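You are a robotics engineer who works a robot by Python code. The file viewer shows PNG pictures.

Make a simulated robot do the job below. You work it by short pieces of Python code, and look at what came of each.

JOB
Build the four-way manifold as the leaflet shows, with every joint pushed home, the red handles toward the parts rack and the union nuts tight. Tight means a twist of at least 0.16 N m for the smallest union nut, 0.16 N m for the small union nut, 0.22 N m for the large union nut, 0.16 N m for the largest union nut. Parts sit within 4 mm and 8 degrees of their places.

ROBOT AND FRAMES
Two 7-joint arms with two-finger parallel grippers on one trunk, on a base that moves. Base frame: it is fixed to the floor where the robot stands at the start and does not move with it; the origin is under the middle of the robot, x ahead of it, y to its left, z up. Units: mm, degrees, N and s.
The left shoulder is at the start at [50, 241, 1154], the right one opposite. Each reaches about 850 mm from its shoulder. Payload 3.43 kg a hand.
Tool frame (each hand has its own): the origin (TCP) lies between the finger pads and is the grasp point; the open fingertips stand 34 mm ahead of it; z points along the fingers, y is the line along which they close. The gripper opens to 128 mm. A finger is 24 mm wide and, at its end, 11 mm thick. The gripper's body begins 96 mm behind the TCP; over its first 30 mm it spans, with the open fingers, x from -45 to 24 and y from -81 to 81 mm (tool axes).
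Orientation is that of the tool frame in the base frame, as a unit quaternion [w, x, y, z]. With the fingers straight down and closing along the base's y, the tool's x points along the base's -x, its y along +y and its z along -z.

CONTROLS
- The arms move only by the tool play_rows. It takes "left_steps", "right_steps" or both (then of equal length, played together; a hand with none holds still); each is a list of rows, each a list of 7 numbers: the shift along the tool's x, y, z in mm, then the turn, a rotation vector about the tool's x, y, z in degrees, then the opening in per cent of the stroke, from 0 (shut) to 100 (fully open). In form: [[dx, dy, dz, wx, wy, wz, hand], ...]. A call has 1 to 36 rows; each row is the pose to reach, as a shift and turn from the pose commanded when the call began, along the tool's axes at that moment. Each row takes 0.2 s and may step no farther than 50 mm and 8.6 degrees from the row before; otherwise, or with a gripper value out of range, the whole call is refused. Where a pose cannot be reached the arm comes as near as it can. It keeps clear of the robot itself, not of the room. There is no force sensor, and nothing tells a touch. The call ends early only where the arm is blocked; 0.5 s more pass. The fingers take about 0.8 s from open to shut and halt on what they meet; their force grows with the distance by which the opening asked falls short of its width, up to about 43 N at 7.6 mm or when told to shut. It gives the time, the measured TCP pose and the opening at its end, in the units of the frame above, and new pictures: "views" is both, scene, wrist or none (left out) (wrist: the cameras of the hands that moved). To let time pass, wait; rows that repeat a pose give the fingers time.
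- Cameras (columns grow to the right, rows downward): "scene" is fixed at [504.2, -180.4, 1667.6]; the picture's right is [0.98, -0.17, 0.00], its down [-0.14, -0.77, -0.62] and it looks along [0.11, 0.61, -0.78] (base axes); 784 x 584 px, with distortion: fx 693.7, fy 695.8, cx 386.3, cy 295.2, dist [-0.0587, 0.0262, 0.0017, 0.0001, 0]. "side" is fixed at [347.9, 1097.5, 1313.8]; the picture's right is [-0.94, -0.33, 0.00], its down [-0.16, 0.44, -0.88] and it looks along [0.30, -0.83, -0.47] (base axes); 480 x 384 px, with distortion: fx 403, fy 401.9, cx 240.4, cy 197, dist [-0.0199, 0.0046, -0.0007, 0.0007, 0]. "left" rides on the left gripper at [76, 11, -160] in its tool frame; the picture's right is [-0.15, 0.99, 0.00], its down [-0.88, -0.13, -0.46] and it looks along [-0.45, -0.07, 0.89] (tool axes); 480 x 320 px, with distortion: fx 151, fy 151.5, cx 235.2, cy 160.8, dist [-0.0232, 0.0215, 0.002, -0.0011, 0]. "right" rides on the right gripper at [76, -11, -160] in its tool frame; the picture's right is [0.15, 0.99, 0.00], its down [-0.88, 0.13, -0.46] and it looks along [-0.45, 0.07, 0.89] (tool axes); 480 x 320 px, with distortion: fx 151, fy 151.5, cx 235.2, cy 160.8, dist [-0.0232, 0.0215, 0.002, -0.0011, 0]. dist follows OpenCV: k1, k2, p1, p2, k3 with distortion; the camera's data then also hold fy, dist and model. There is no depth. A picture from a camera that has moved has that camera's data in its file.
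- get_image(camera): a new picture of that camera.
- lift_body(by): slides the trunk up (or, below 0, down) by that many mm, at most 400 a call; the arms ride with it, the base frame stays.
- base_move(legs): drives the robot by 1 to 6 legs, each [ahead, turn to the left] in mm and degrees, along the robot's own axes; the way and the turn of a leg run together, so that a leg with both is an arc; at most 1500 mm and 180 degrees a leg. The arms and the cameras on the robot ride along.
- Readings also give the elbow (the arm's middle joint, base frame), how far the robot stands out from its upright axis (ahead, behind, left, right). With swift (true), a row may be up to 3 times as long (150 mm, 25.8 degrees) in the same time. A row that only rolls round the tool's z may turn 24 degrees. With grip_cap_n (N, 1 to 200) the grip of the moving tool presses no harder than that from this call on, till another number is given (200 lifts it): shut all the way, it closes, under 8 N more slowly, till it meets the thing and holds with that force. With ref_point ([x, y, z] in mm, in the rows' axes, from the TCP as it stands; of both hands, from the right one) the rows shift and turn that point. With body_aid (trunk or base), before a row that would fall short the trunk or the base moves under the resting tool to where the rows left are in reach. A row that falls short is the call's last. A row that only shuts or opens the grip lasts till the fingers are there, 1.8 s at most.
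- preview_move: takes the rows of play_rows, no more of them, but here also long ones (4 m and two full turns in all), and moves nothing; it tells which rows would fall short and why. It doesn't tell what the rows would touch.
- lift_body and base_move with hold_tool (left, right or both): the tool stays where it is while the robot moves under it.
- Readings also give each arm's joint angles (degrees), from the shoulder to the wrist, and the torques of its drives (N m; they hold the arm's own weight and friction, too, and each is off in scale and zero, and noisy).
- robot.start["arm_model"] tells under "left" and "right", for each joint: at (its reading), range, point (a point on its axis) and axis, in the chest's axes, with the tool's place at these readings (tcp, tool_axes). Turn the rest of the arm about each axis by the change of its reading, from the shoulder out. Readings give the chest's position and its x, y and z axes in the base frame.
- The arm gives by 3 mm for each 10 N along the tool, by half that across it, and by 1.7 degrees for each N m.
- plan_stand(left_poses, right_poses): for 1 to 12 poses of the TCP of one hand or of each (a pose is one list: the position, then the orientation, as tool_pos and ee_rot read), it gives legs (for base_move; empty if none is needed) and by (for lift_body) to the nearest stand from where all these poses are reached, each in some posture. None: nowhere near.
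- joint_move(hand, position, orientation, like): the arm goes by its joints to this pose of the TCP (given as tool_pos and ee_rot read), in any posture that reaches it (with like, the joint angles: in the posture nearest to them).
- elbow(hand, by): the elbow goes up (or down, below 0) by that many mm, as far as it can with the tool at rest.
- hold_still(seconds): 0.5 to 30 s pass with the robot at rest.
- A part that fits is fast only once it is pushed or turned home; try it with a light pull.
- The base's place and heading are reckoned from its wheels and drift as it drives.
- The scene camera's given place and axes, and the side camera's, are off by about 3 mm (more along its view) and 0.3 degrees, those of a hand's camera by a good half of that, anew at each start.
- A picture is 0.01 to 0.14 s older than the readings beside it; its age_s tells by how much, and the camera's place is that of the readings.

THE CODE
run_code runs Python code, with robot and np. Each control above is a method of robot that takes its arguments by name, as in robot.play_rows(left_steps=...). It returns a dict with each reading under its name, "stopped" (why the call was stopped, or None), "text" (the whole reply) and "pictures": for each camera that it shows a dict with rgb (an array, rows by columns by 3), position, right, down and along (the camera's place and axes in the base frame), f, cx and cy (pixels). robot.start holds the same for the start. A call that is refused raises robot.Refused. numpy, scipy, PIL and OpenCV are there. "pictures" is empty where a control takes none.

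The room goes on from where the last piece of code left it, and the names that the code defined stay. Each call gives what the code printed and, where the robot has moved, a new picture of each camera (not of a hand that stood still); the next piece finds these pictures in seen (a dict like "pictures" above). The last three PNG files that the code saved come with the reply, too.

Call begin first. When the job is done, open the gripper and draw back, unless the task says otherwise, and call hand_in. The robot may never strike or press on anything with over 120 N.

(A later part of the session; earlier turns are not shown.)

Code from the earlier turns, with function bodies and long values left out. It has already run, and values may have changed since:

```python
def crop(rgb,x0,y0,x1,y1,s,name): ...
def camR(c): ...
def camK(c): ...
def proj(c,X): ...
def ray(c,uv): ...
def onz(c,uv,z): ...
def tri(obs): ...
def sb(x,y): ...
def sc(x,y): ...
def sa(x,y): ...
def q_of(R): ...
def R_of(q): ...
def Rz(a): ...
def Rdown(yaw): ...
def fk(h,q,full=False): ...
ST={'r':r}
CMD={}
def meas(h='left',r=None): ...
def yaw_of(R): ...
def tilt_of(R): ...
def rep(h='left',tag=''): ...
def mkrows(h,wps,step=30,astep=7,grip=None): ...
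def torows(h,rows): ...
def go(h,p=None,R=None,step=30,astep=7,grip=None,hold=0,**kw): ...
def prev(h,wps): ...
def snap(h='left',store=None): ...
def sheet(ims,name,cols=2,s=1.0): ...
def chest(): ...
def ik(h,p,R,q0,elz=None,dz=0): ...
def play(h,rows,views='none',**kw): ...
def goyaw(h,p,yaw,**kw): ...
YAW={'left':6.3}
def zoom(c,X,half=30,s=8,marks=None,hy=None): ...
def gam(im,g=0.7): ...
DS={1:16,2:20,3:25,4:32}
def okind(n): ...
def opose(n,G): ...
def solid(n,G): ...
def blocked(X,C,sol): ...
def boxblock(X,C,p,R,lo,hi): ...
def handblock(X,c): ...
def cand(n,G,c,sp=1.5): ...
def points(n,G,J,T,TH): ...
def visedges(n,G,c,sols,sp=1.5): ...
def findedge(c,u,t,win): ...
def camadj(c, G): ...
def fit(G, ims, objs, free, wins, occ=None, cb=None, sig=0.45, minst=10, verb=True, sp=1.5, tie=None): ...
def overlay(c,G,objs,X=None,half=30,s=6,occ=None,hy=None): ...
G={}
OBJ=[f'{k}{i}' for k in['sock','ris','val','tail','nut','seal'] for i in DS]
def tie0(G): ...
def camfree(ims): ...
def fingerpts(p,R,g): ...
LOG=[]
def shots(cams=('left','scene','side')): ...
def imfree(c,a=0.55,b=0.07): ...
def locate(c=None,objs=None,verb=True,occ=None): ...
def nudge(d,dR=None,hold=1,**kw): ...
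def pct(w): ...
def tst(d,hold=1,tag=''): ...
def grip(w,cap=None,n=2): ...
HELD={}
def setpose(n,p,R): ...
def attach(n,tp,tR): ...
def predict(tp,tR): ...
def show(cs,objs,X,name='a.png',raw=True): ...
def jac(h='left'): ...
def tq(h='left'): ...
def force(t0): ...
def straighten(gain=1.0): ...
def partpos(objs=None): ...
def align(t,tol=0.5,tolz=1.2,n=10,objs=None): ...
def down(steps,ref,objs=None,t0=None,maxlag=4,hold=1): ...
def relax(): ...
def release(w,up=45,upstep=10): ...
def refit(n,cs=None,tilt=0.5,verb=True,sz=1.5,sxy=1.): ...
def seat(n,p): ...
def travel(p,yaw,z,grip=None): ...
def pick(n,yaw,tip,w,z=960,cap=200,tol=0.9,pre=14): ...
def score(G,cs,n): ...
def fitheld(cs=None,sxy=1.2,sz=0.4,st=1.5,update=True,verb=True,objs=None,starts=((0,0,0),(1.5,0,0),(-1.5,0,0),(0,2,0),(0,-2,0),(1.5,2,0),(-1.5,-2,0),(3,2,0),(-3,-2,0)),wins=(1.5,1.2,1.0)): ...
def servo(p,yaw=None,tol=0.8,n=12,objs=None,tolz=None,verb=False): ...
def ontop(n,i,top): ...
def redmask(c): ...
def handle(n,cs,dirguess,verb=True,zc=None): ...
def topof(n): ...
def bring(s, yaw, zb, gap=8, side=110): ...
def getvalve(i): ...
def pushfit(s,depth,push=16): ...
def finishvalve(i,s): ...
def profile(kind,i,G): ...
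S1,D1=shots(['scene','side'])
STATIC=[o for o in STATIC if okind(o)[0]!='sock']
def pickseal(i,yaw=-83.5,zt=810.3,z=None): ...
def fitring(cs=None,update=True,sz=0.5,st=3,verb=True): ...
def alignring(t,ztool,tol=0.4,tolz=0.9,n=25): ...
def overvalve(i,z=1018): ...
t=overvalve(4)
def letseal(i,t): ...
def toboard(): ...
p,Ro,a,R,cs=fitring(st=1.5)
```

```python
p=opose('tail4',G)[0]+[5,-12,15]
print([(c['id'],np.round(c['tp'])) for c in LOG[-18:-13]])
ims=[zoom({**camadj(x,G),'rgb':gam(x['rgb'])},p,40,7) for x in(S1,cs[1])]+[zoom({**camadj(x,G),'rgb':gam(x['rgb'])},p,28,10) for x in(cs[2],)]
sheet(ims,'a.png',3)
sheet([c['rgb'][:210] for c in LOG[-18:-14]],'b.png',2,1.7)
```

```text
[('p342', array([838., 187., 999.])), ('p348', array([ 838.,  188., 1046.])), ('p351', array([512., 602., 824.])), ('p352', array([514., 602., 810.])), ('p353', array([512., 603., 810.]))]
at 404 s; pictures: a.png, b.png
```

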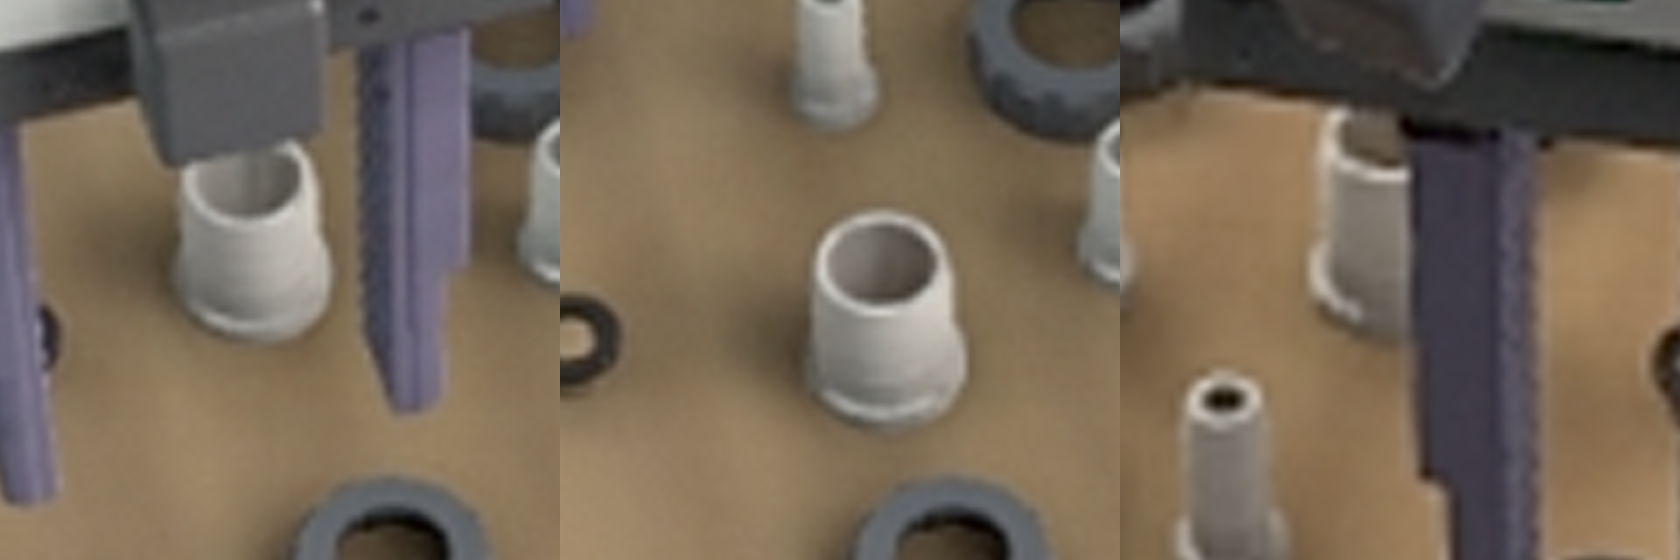

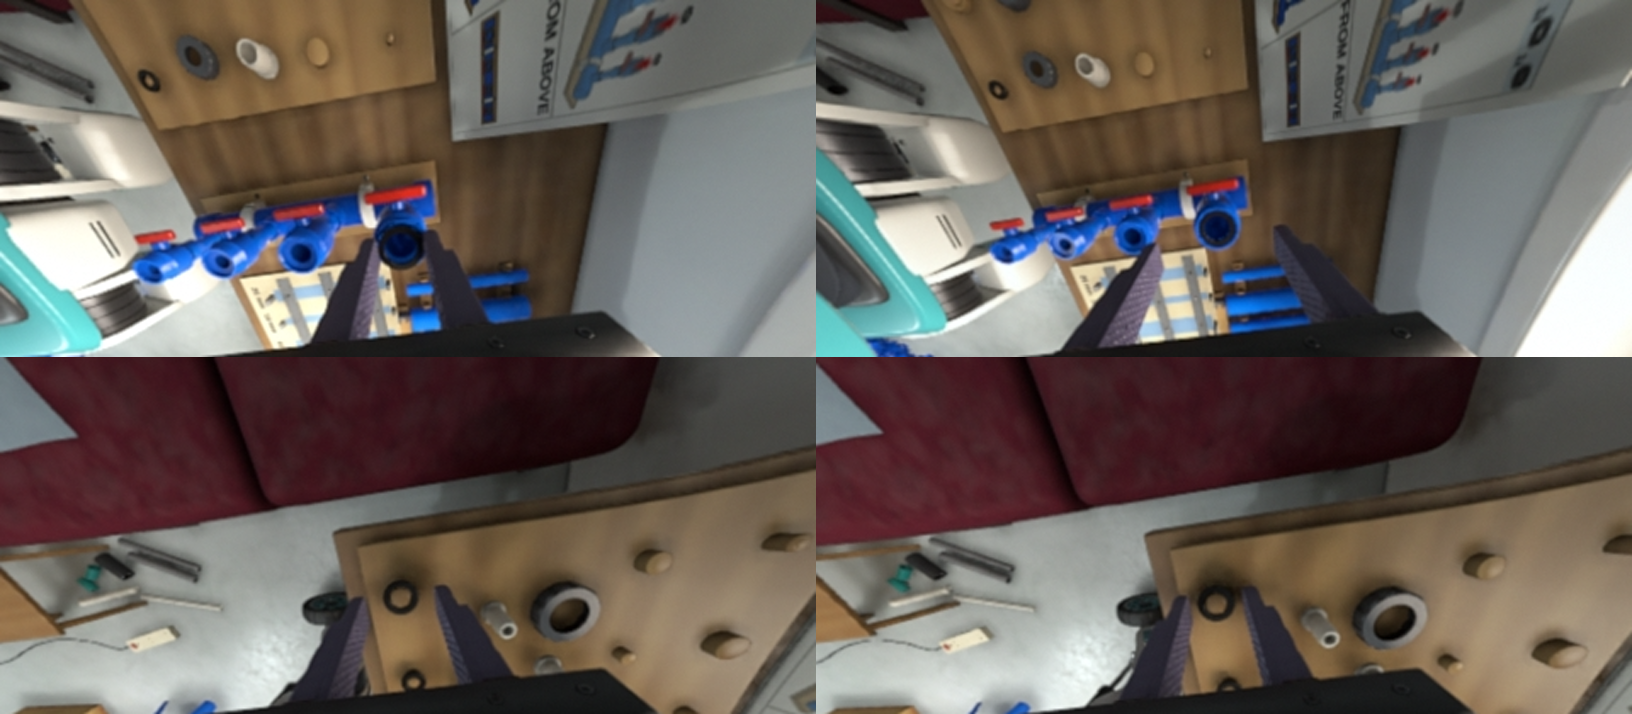

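```python
STATIC.remove('tail4')
def tgo(p,**k):
    t0=ST['r']['clock']; n=len(mkrows('left',[(np.array(p,float),CMD['left'][1])],k.get('step',30))); go('left',p,**k); print('  rows',n,'took %.1f'%(ST['r']['clock']-t0),ST['r']['left_joint angles'],'err',np.round(CMD['left'][0]-meas()[0],1))
def overvalve(i,z=1018):
    t=topof(f'val{i}'); c=CMD['left'][0]
    if c[1]>560: tgo([c[0],c[1],945],step=15); tgo([640,560,960],step=15)
    else: tgo([c[0],c[1],872],step=15); tgo([640,min(c[1],440),920],step=15)
    tgo([max(t[0],640),t[1]+110,z],step=22); tgo([t[0],t[1],z],step=22)
    go('left',[t[0],t[1],t[2]+42],Rdown(YAW['left']),step=10,hold=1); rep(); return t
def alignring(t,ztool,tol=0.4,tolz=0.9,n=25):
    offs=[]; errs=[]
    for k in range(n+1):
        p,Ro,a,R,cs=fitring(shots(['left','scene']),update=False,verb=False,sz=0.3,st=1.0); pp=a+R@HELD['p']; pm=0.65*p+0.35*pp
        e=np.r_[t[:2]-pm[:2],ztool-a[2]]; errs.append(np.round(e,1))
        if (np.hypot(*e[:2])<tol*(1+k/40) and abs(e[2])<tolz) or k==n: break
        offs.append(CMD['left'][0]+e); want=np.mean(offs,0)
        nudge(want-CMD['left'][0]+0.25*e+np.random.randn(3)*[.3,.3,.15]*(k>1))
    print('  errs',*errs,'inhand',R.T@(p-a),'tilt',np.degrees(Ro[:2,2])); return e,cs
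t=overvalve(3)
e,cs=alignring(t,t[2]+36.3); cs+=shots(['side']); show(cs,['seal3','val3'],t)
```

```text
rows 9 took 2.1 [62.1, 112.7, -76.4, 128.2, 90.9, -74.1, -67.3] err [-1.1  2.9  1.2]
  rows 10 took 2.6 [63.9, 84.7, -65.1, 113.2, 87.6, -90.0, -55.9] err [-1.6  1.  -0.3]
  rows 14 took 3.3 [86.1, 34.2, -76.6, 96.1, 88.2, -101.6, -22.5] err [-0.3  1.3  0.9]
  rows 5 took 1.5 [86.8, 16.0, -77.4, 86.1, 86.3, -101.6, -14.5] err [-1.4  3.   0.2]
 l p [749.  175.8 995.3] yaw -83.4 tilt [-0.24 -0.09] cmd-p [-0.94  1.7  -1.05] g 29.3 q [84.6, 16.7, -78.4, 87.0, 84.4, -99.7, -14.6] tq [16.25, -0.02, 4.96, 0.1, -0.13, 0.06, -0.08] chz 1208.3 
  errs [-1.1  2.8 -6.2] [-0.4  0.   2.2] [-1.5 -1.2 -1.4] [-0.1  0.2  1. ] [-0.1 -0.2  1.1] [ 0.3  0.7 -1.3] [ 0.2  0.4 -0.5] inhand [-0.1   0.95 32.15] tilt [-4.03  0.27]
at 418 s; pictures: scene, left, side, a.png
```

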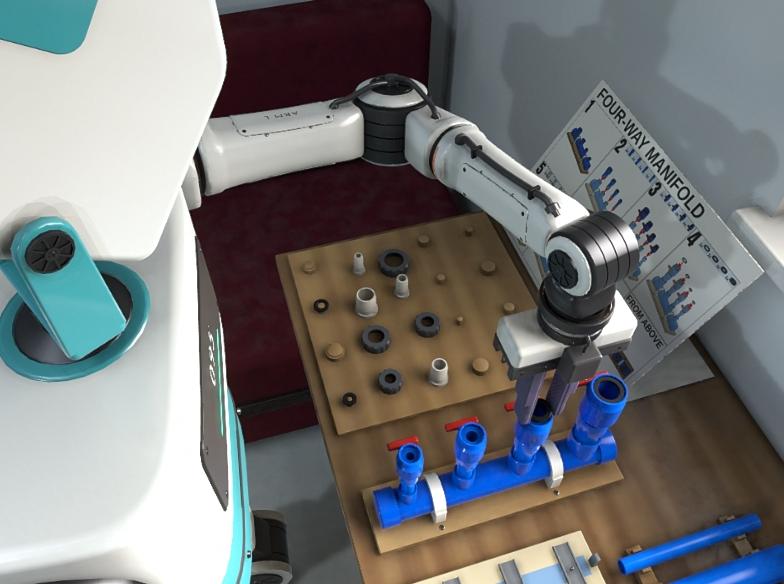

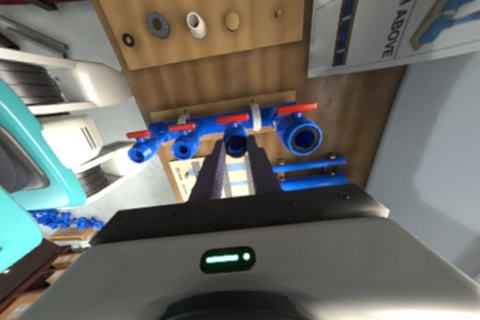

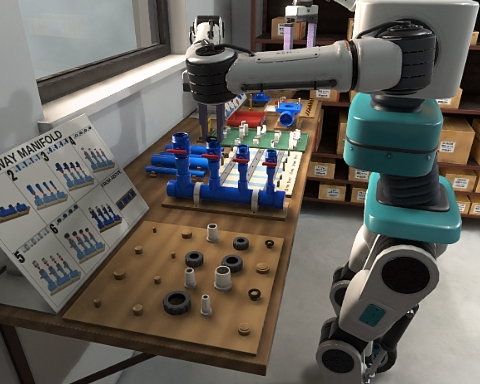

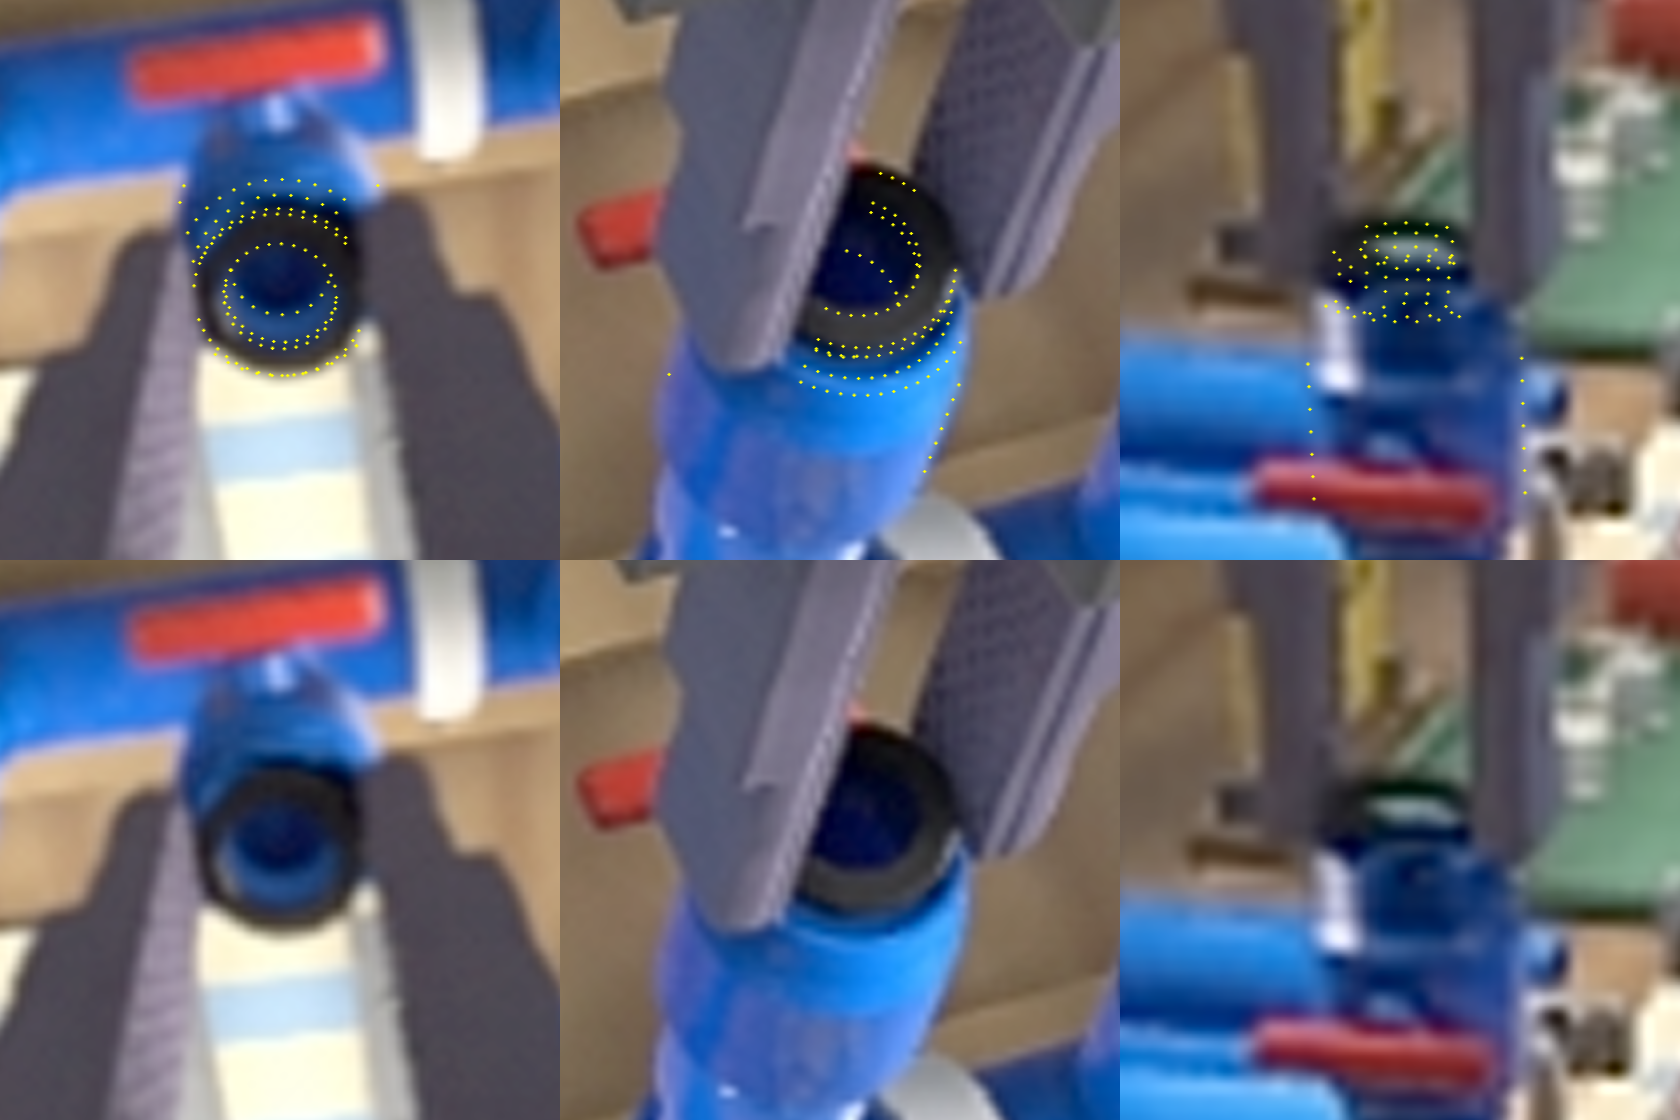

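```python
def sceneonly(cs,t,sz=0.2):
    n=HELD['n']; a,R=camadj(cs[0],G)['tp'],camadj(cs[0],G)['tR']; out=[]
    for dx,dy in[(0,0),(1,0),(-1,0),(0,1),(0,-1)]:
        predict(a,R); G2=dict(G); p0=opose(n,G)[0]; G2[n+'.x']+=dx;G2[n+'.y']+=dy
        fr={n+'.x':(p0[0],2.),n+'.y':(p0[1],2.),n+'.z':(p0[2],sz)}
        fit(G2,cs[1:2],[n],fr,[1.5,1.2,1.0],occ=[n],verb=False,sp=1.); out.append(np.r_[t-opose(n,G2)[0],score(G2,cs[1:2],n)])
    print(np.array(out))
sceneonly(cs,t)
sheet([zoom({**camadj(x,G),'rgb':gam(x['rgb'],0.5)},t,22,16) for x in(cs[1],S1)],'a.png',2)
```

```text
[[ 0.88  0.83 -4.72  0.32]
 [-0.08  0.43 -4.73  0.39]
 [ 1.29  0.96 -4.71  0.31]
 [ 0.42  0.21 -4.72  0.36]
 [ 1.31  2.17 -4.71  0.28]]
at 418 s; pictures: a.png
```

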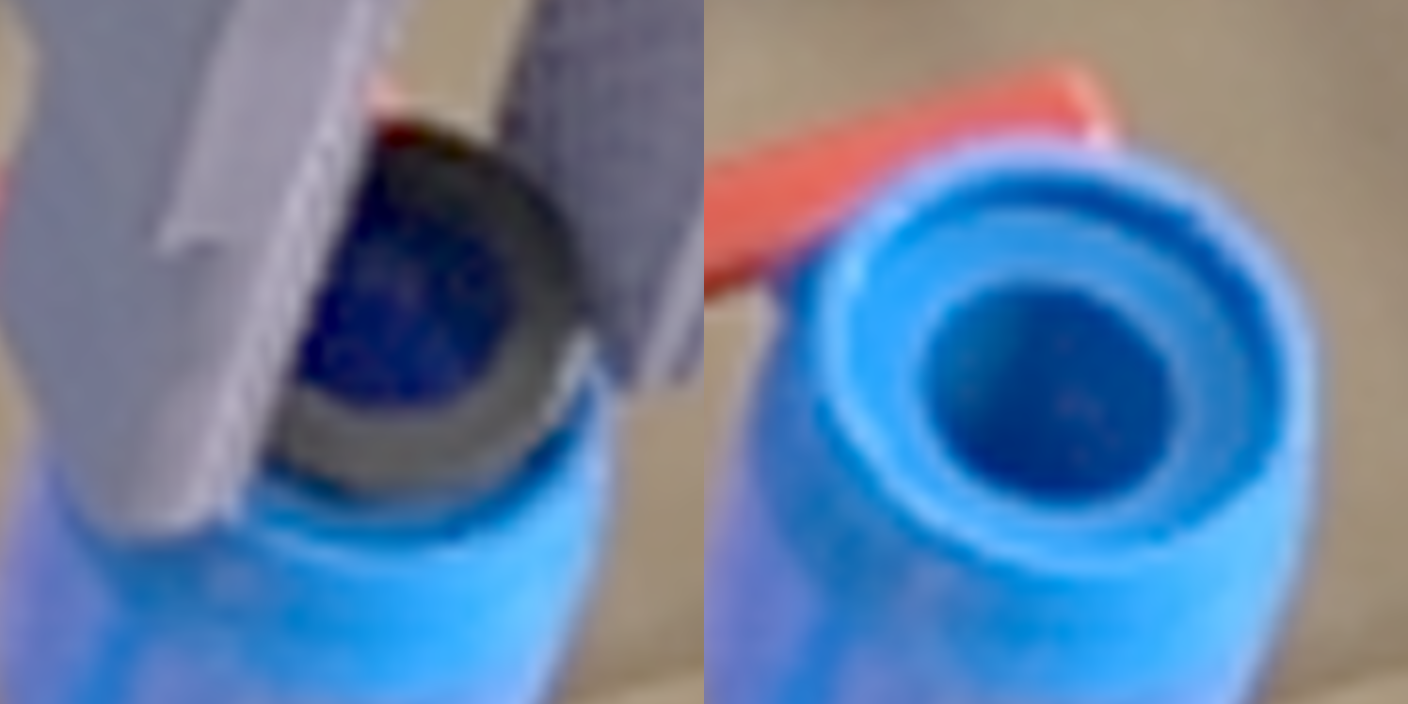

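```python
cs=letseal(3,t)
```

```text
seal-top [ 0.11  0.16 -3.42] tilt [-2.5  -3.45]
at 421 s; pictures: scene, left, side, a.png
```

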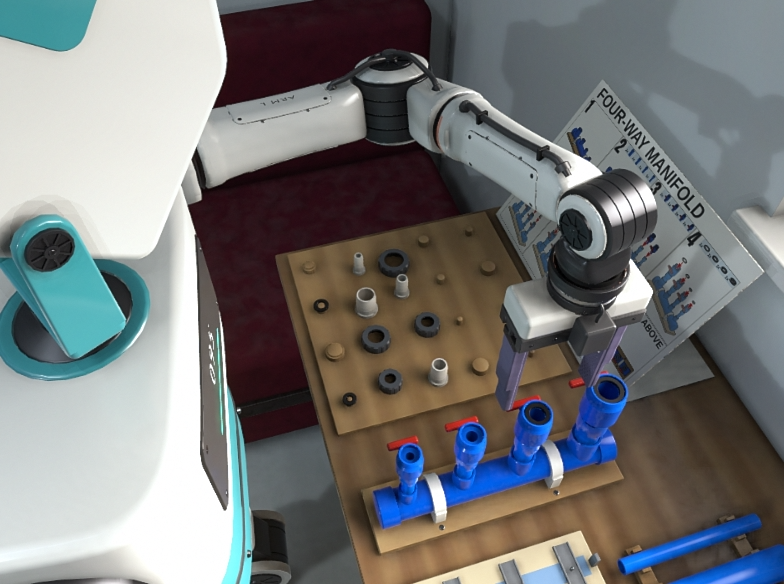

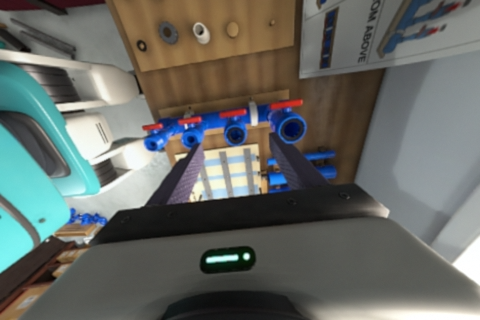

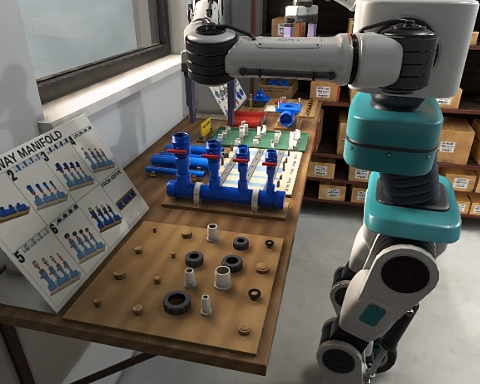

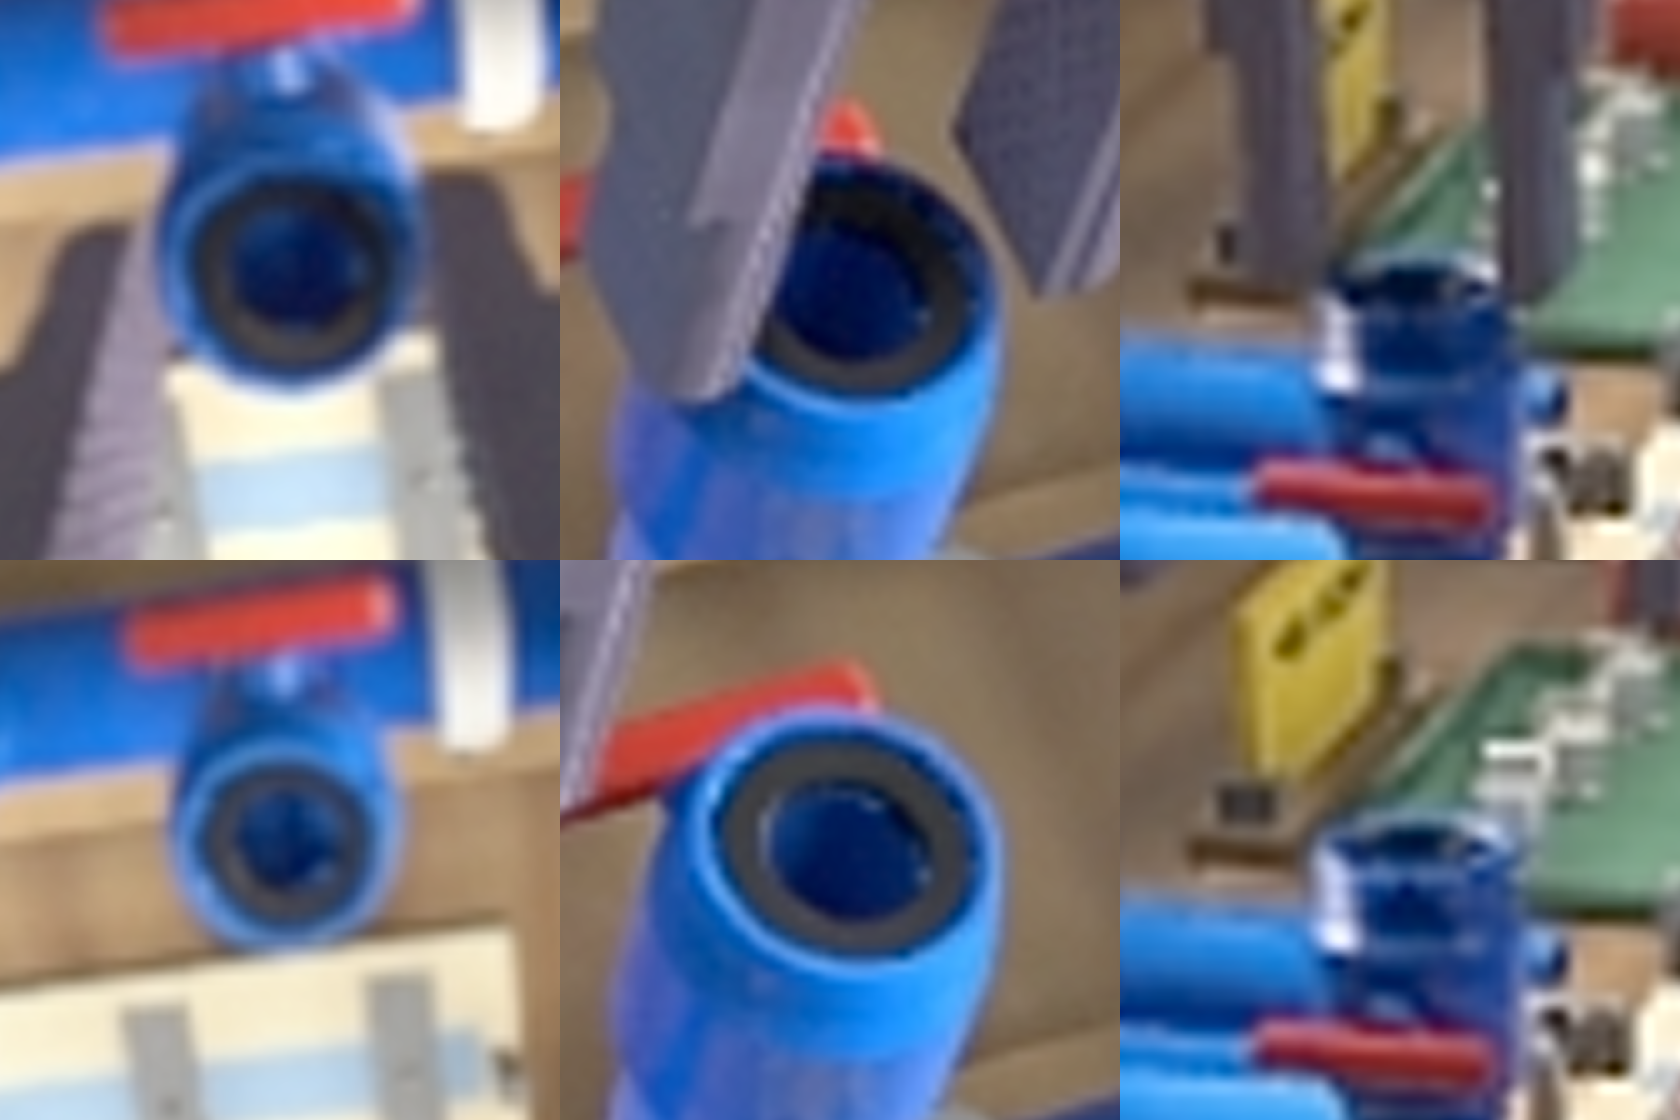

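```python
setpose('seal3',topof('val3')-[0,0,5.0],np.eye(3)); STATIC.append('seal3')
c=CMD['left'][0]; tgo([c[0],c[1]+110,c[2]],step=25); tgo([660,500,950],step=22)
# find the shifted tail again
G['tail4.x']+=12; G['tail4.y']-=25
cs=shots(); a,R,_=locate(cs[0],verb=False)
for x in cs[1:]: x['tp'],x['tR']=a,R
print(onz(camadj(cs[1],G),(366,296.5),807))
best=[]
for dx in(-3,0,3):
    for dy in(-3,0,3):
        G2=dict(G);G2['tail4.x']+=dx;G2['tail4.y']+=dy
        fit(G2,cs[:2],['tail4'],{'tail4.x':(G['tail4.x'],8),'tail4.y':(G['tail4.y'],8)},[3,2,1.5,1],occ=['tail4'],verb=False); best.append((score(G2,cs[:2],'tail4'),G2))
G.update(max(best,key=lambda x:x[0])[1]); print(opose('tail4',G)[0],[round(b[0],2) for b in best]); show(cs,['tail4'],opose('tail4',G)[0]+[0,0,20],'b.png',raw=False); STATIC.append('tail4')
p=opose('seal2',G)[0]; tgo([p[0],p[1],915],step=12,grip=pct(36)); tgo([p[0],p[1],850],step=12)
pickseal(2,zt=810.2)
nudge([0,0,14],step=4); p,Ro,a,R,cs=fitring(st=1.5)
```

```text
rows 5 took 1.5 [88.3, 34.8, -76.4, 96.2, 90.1, -102.5, -22.7] err [-1.4  0.7  0.1]
  rows 12 took 2.8 [76.2, 75.9, -78.0, 114.8, 86.6, -90.1, -45.5] err [-0.2 -0.4  1. ]
[594.55 496.46 807.  ]
[594.36 500.87 768.53] [np.float64(0.71), np.float64(0.71), np.float64(0.35), np.float64(0.71), np.float64(0.71), np.float64(0.32), np.float64(0.71), np.float64(0.71), np.float64(0.33)]
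  rows 12 took 3.3 [66.8, 100.9, -82.2, 138.7, 82.0, -76.9, -45.0] err [-1.7  2.2  0.1]
  rows 6 took 1.7 [59.1, 96.0, -89.4, 134.5, 70.5, -66.7, -41.5] err [-0.1  2.3 -1. ]
  over [-0.83 -1.9  -1.07]
  servo errs [0.4 1.7 0.7] [ 0.2  1.  -0.4] [-1.1  1.1 -0.1] [-1.   1.2 -0.1] [ 0.2 -0.  -0.6] [-0.6 -1.3  2.9] [0.8 0.4 0.7] [-1.2 -1.4  0.9] [ 0.3  0.1 -0.2] yaw -83.11 tilt [-0.15 -0.35]
 l p [522.4 513.1 811.2] yaw -83.1 tilt [-0.14 -0.33] cmd-p [-0.61  1.76 -0.01] g 35.7 q [54.8, 92.1, -92.7, 130.3, 64.7, -61.2, -39.2] tq [4.14, 4.97, 3.21, 1.54, -0.05, 0.06, -0.05] chz 1204.1 
 l p [522.3 513.1 811.2] yaw -83.1 tilt [-0.14 -0.33] cmd-p [-0.51  1.76 -0.01] g 24.2 q [54.8, 92.1, -92.7, 130.3, 64.7, -61.2, -39.2] tq [4.33, 5.37, 3.02, 1.53, -0.08, 0.04, -0.01] chz 1204.1 
  inhand [ 0.3  0.  33.2]
  tool [521.96 513.88 824.1 ] | part [521.49 514.17 791.89] tilt [0.02 0.38] shift [-0.36  0.17  0.99] inhand [ 0.5  -0.34 32.21] g 24.2
at 440 s; pictures: scene, left, side, b.png, a.png
```

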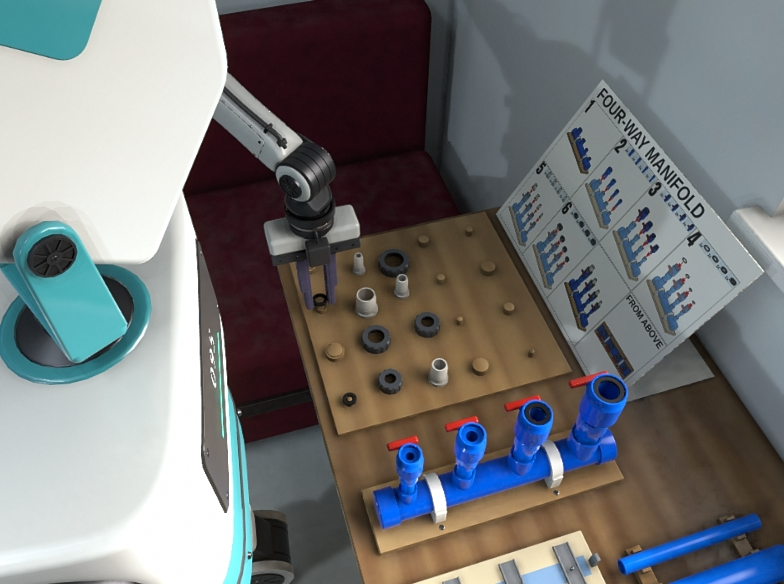

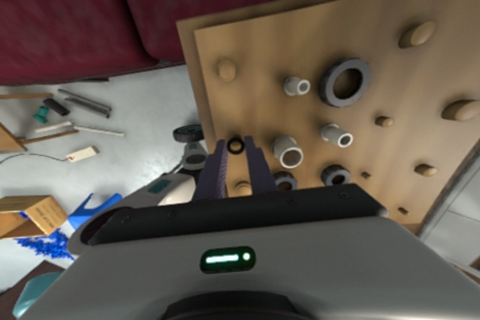

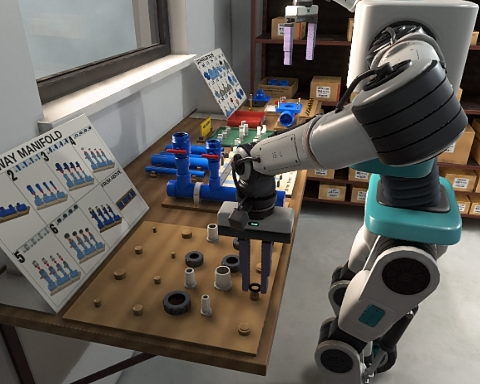

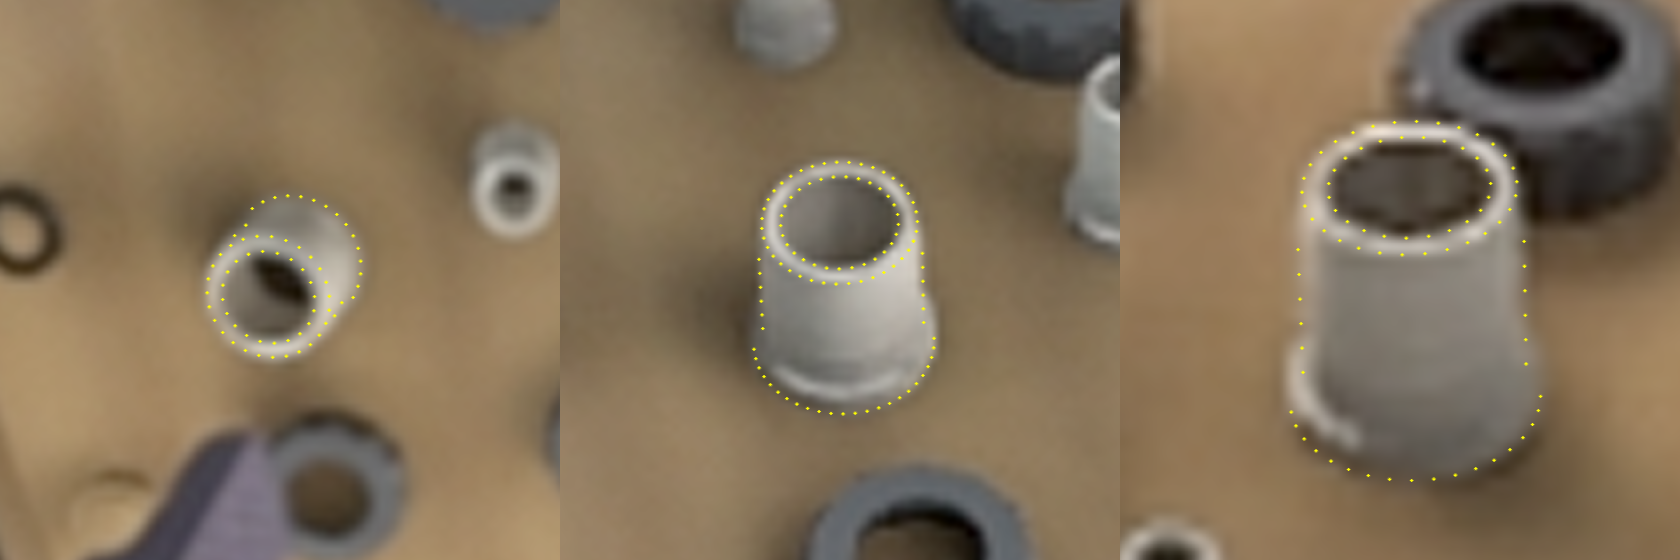

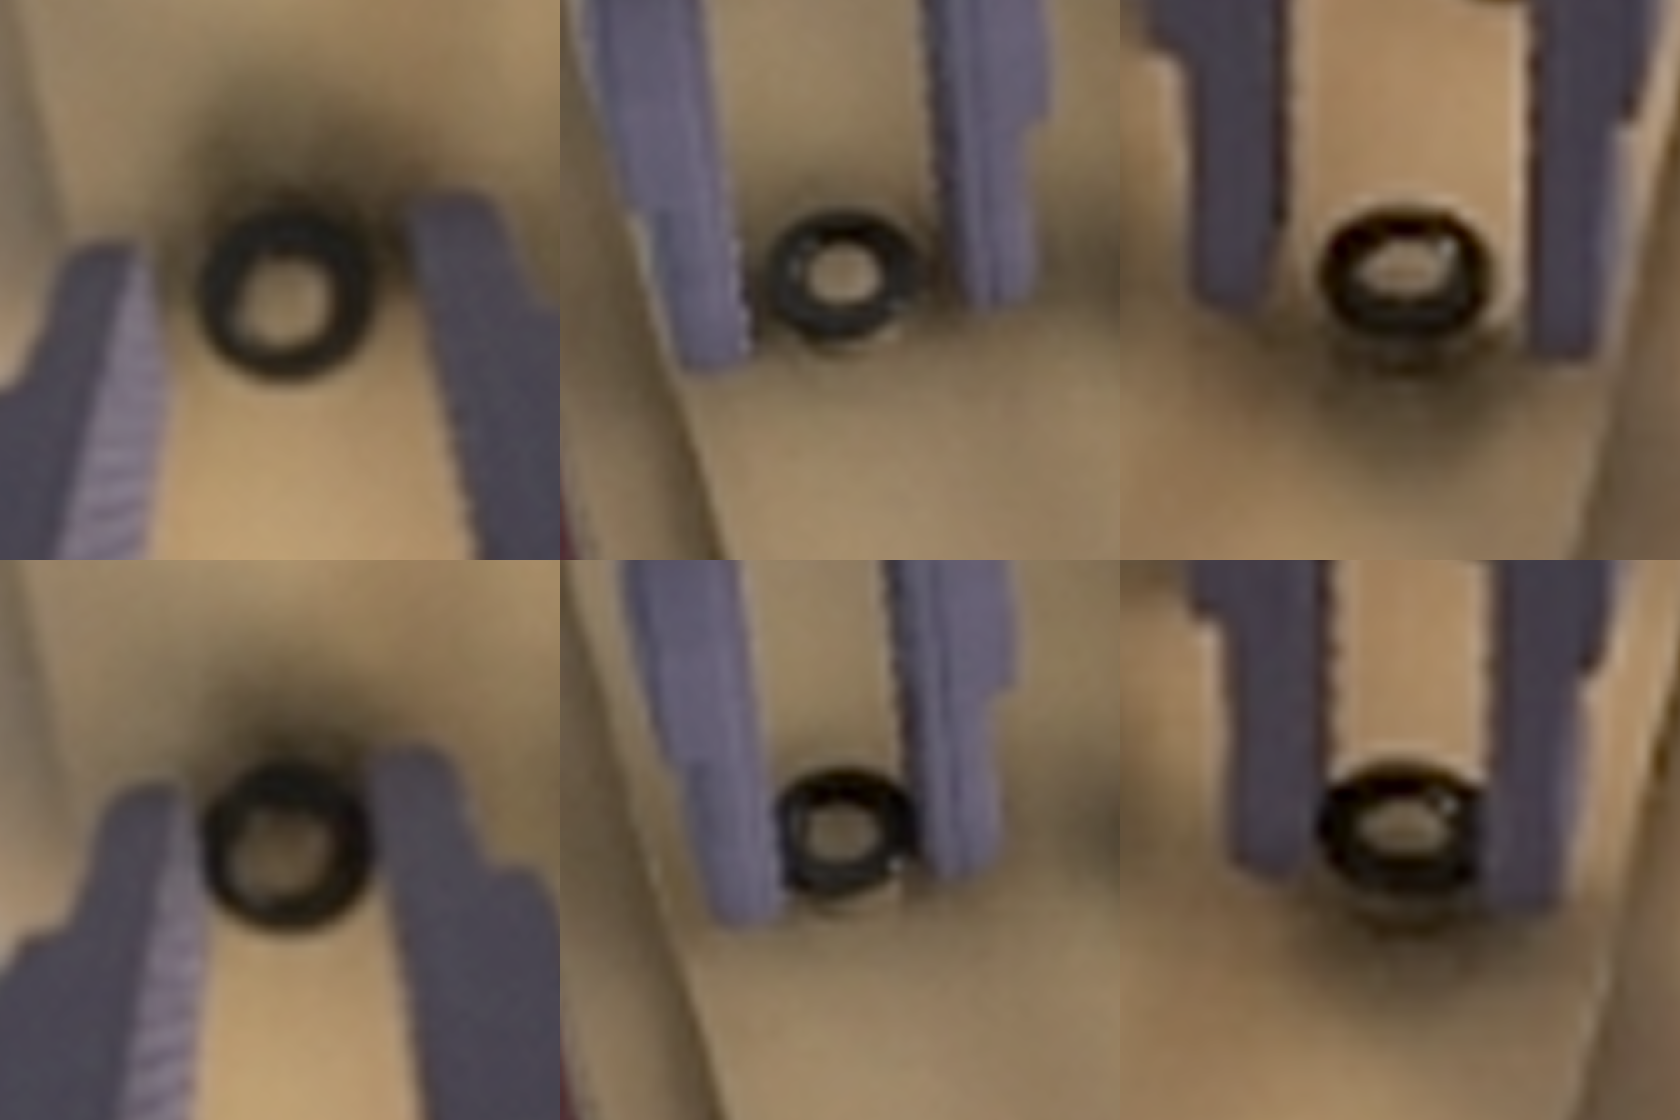

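```python
c=CMD['left'][0]; tgo([c[0],c[1],915],step=12); tgo([660,500,955],step=12)
def overvalve2(i,z=1018):
    t=topof(f'val{i}'); tgo([max(t[0],640),t[1]+110,z],step=22); tgo([t[0],t[1],z],step=22)
    go('left',[t[0],t[1],t[2]+42],Rdown(YAW['left']),step=10,hold=1); rep(); return t
t=overvalve2(2,1005)
e,cs=alignring(t,t[2]+36.1,tolz=0.8); cs+=shots(['side']); show(cs,['seal2','val2'],t); sceneonly(cs,t)
```

```text
rows 8 took 2.0 [62.9, 101.6, -78.7, 138.9, 82.2, -76.0, -45.1] err [-0.3  1.3 -0.5]
  rows 13 took 3.2 [71.8, 75.5, -73.7, 114.6, 85.8, -90.7, -45.5] err [-2.   2.  -0.1]
  rows 11 took 2.6 [80.1, 39.1, -73.3, 115.3, 87.8, -102.5, -9.0] err [-0.   1.3  0.1]
  rows 5 took 1.4 [85.2, 19.8, -79.1, 105.0, 88.3, -99.9, 0.8] err [ 0.6 -0.9 -1.3]
 l p [669.2 168.1 988.1] yaw -83.2 tilt [-0.3  -0.34] cmd-p [-0.5   0.52 -1.18] g 24.2 q [83.4, 19.9, -80.4, 105.2, 86.3, -98.4, 0.7] tq [13.73, -0.35, 4.83, -0.14, -0.07, 0.04, -0.08] chz 1210.9 
  errs [ 0.  -0.2 -6.6] [-0.9 -0.4  1.3] [-1.  -0.5 -0.2] [0.2 1.2 1. ] [-1.4 -0.4 -0.8] [-0.3 -0.1  0.8] [-0.3  0.8  0.1] [ 0.  -0.3 -0.2] inhand [ 1.1   0.15 32.61] tilt [ 0.01 -0.24]
[[-0.48 -0.01 -4.09  0.5 ]
 [-0.51 -0.02 -4.09  0.5 ]
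 [-0.46 -0.08 -4.09  0.52]
 [-0.45 -0.13 -4.09  0.51]
 [-0.46  0.04 -4.09  0.5 ]]
at 454 s; pictures: scene, left, side, a.png
```

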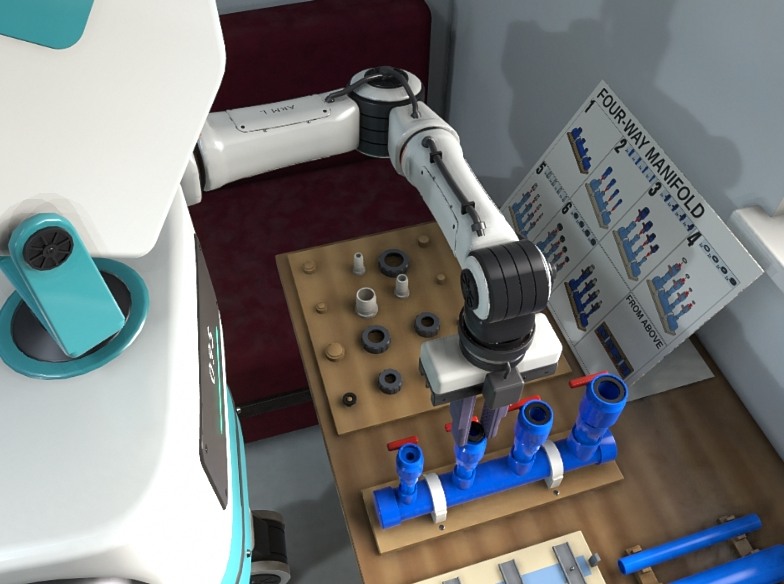

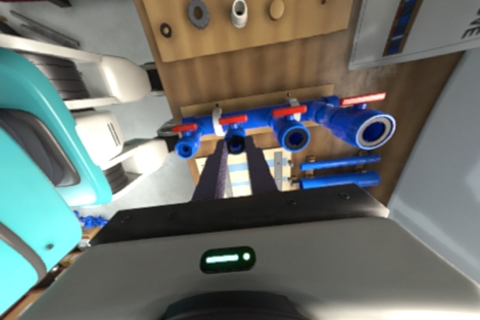

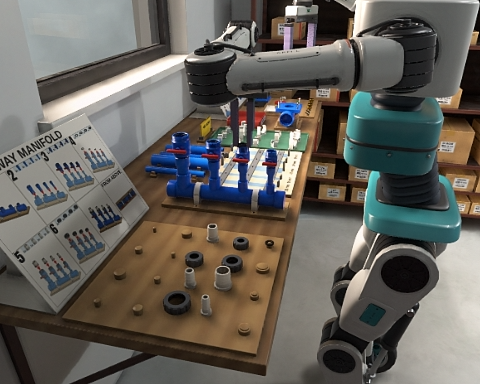

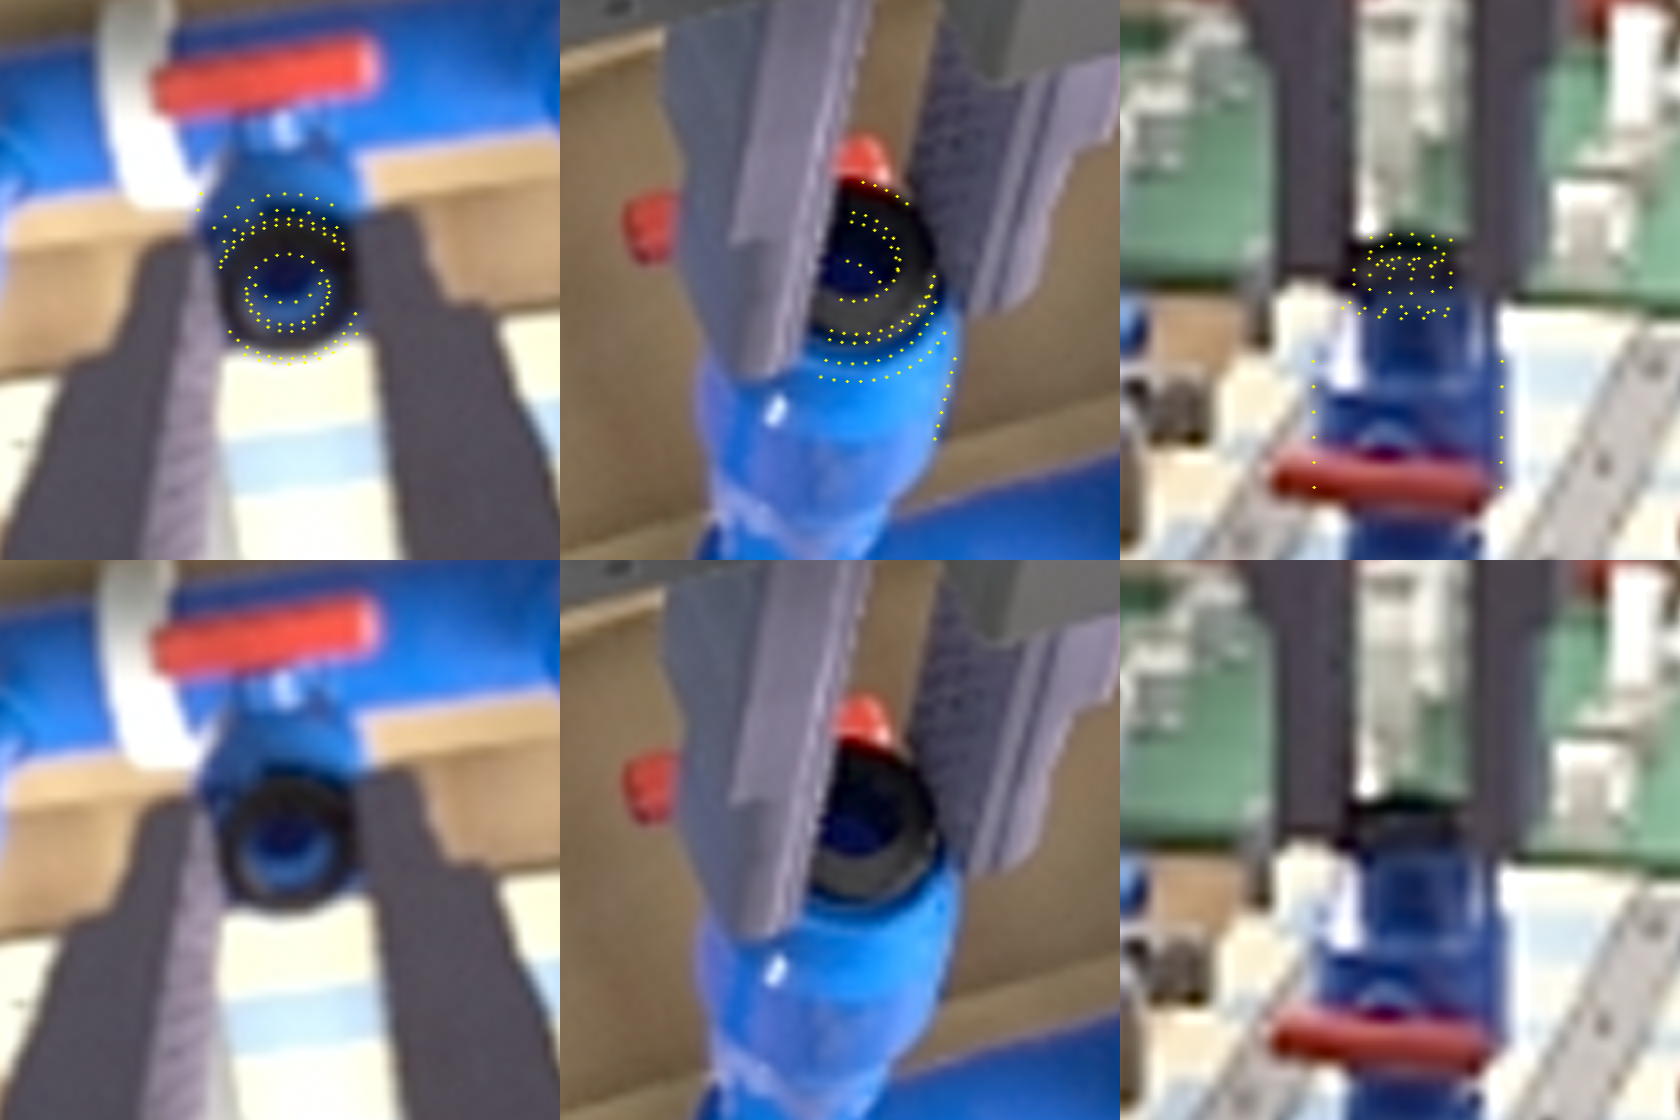

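```python
cs=letseal(2,t)
```

```text
seal-top [ 0.6   0.56 -3.95] tilt [-6.2  -5.62]
at 458 s; pictures: scene, left, side, a.png
```

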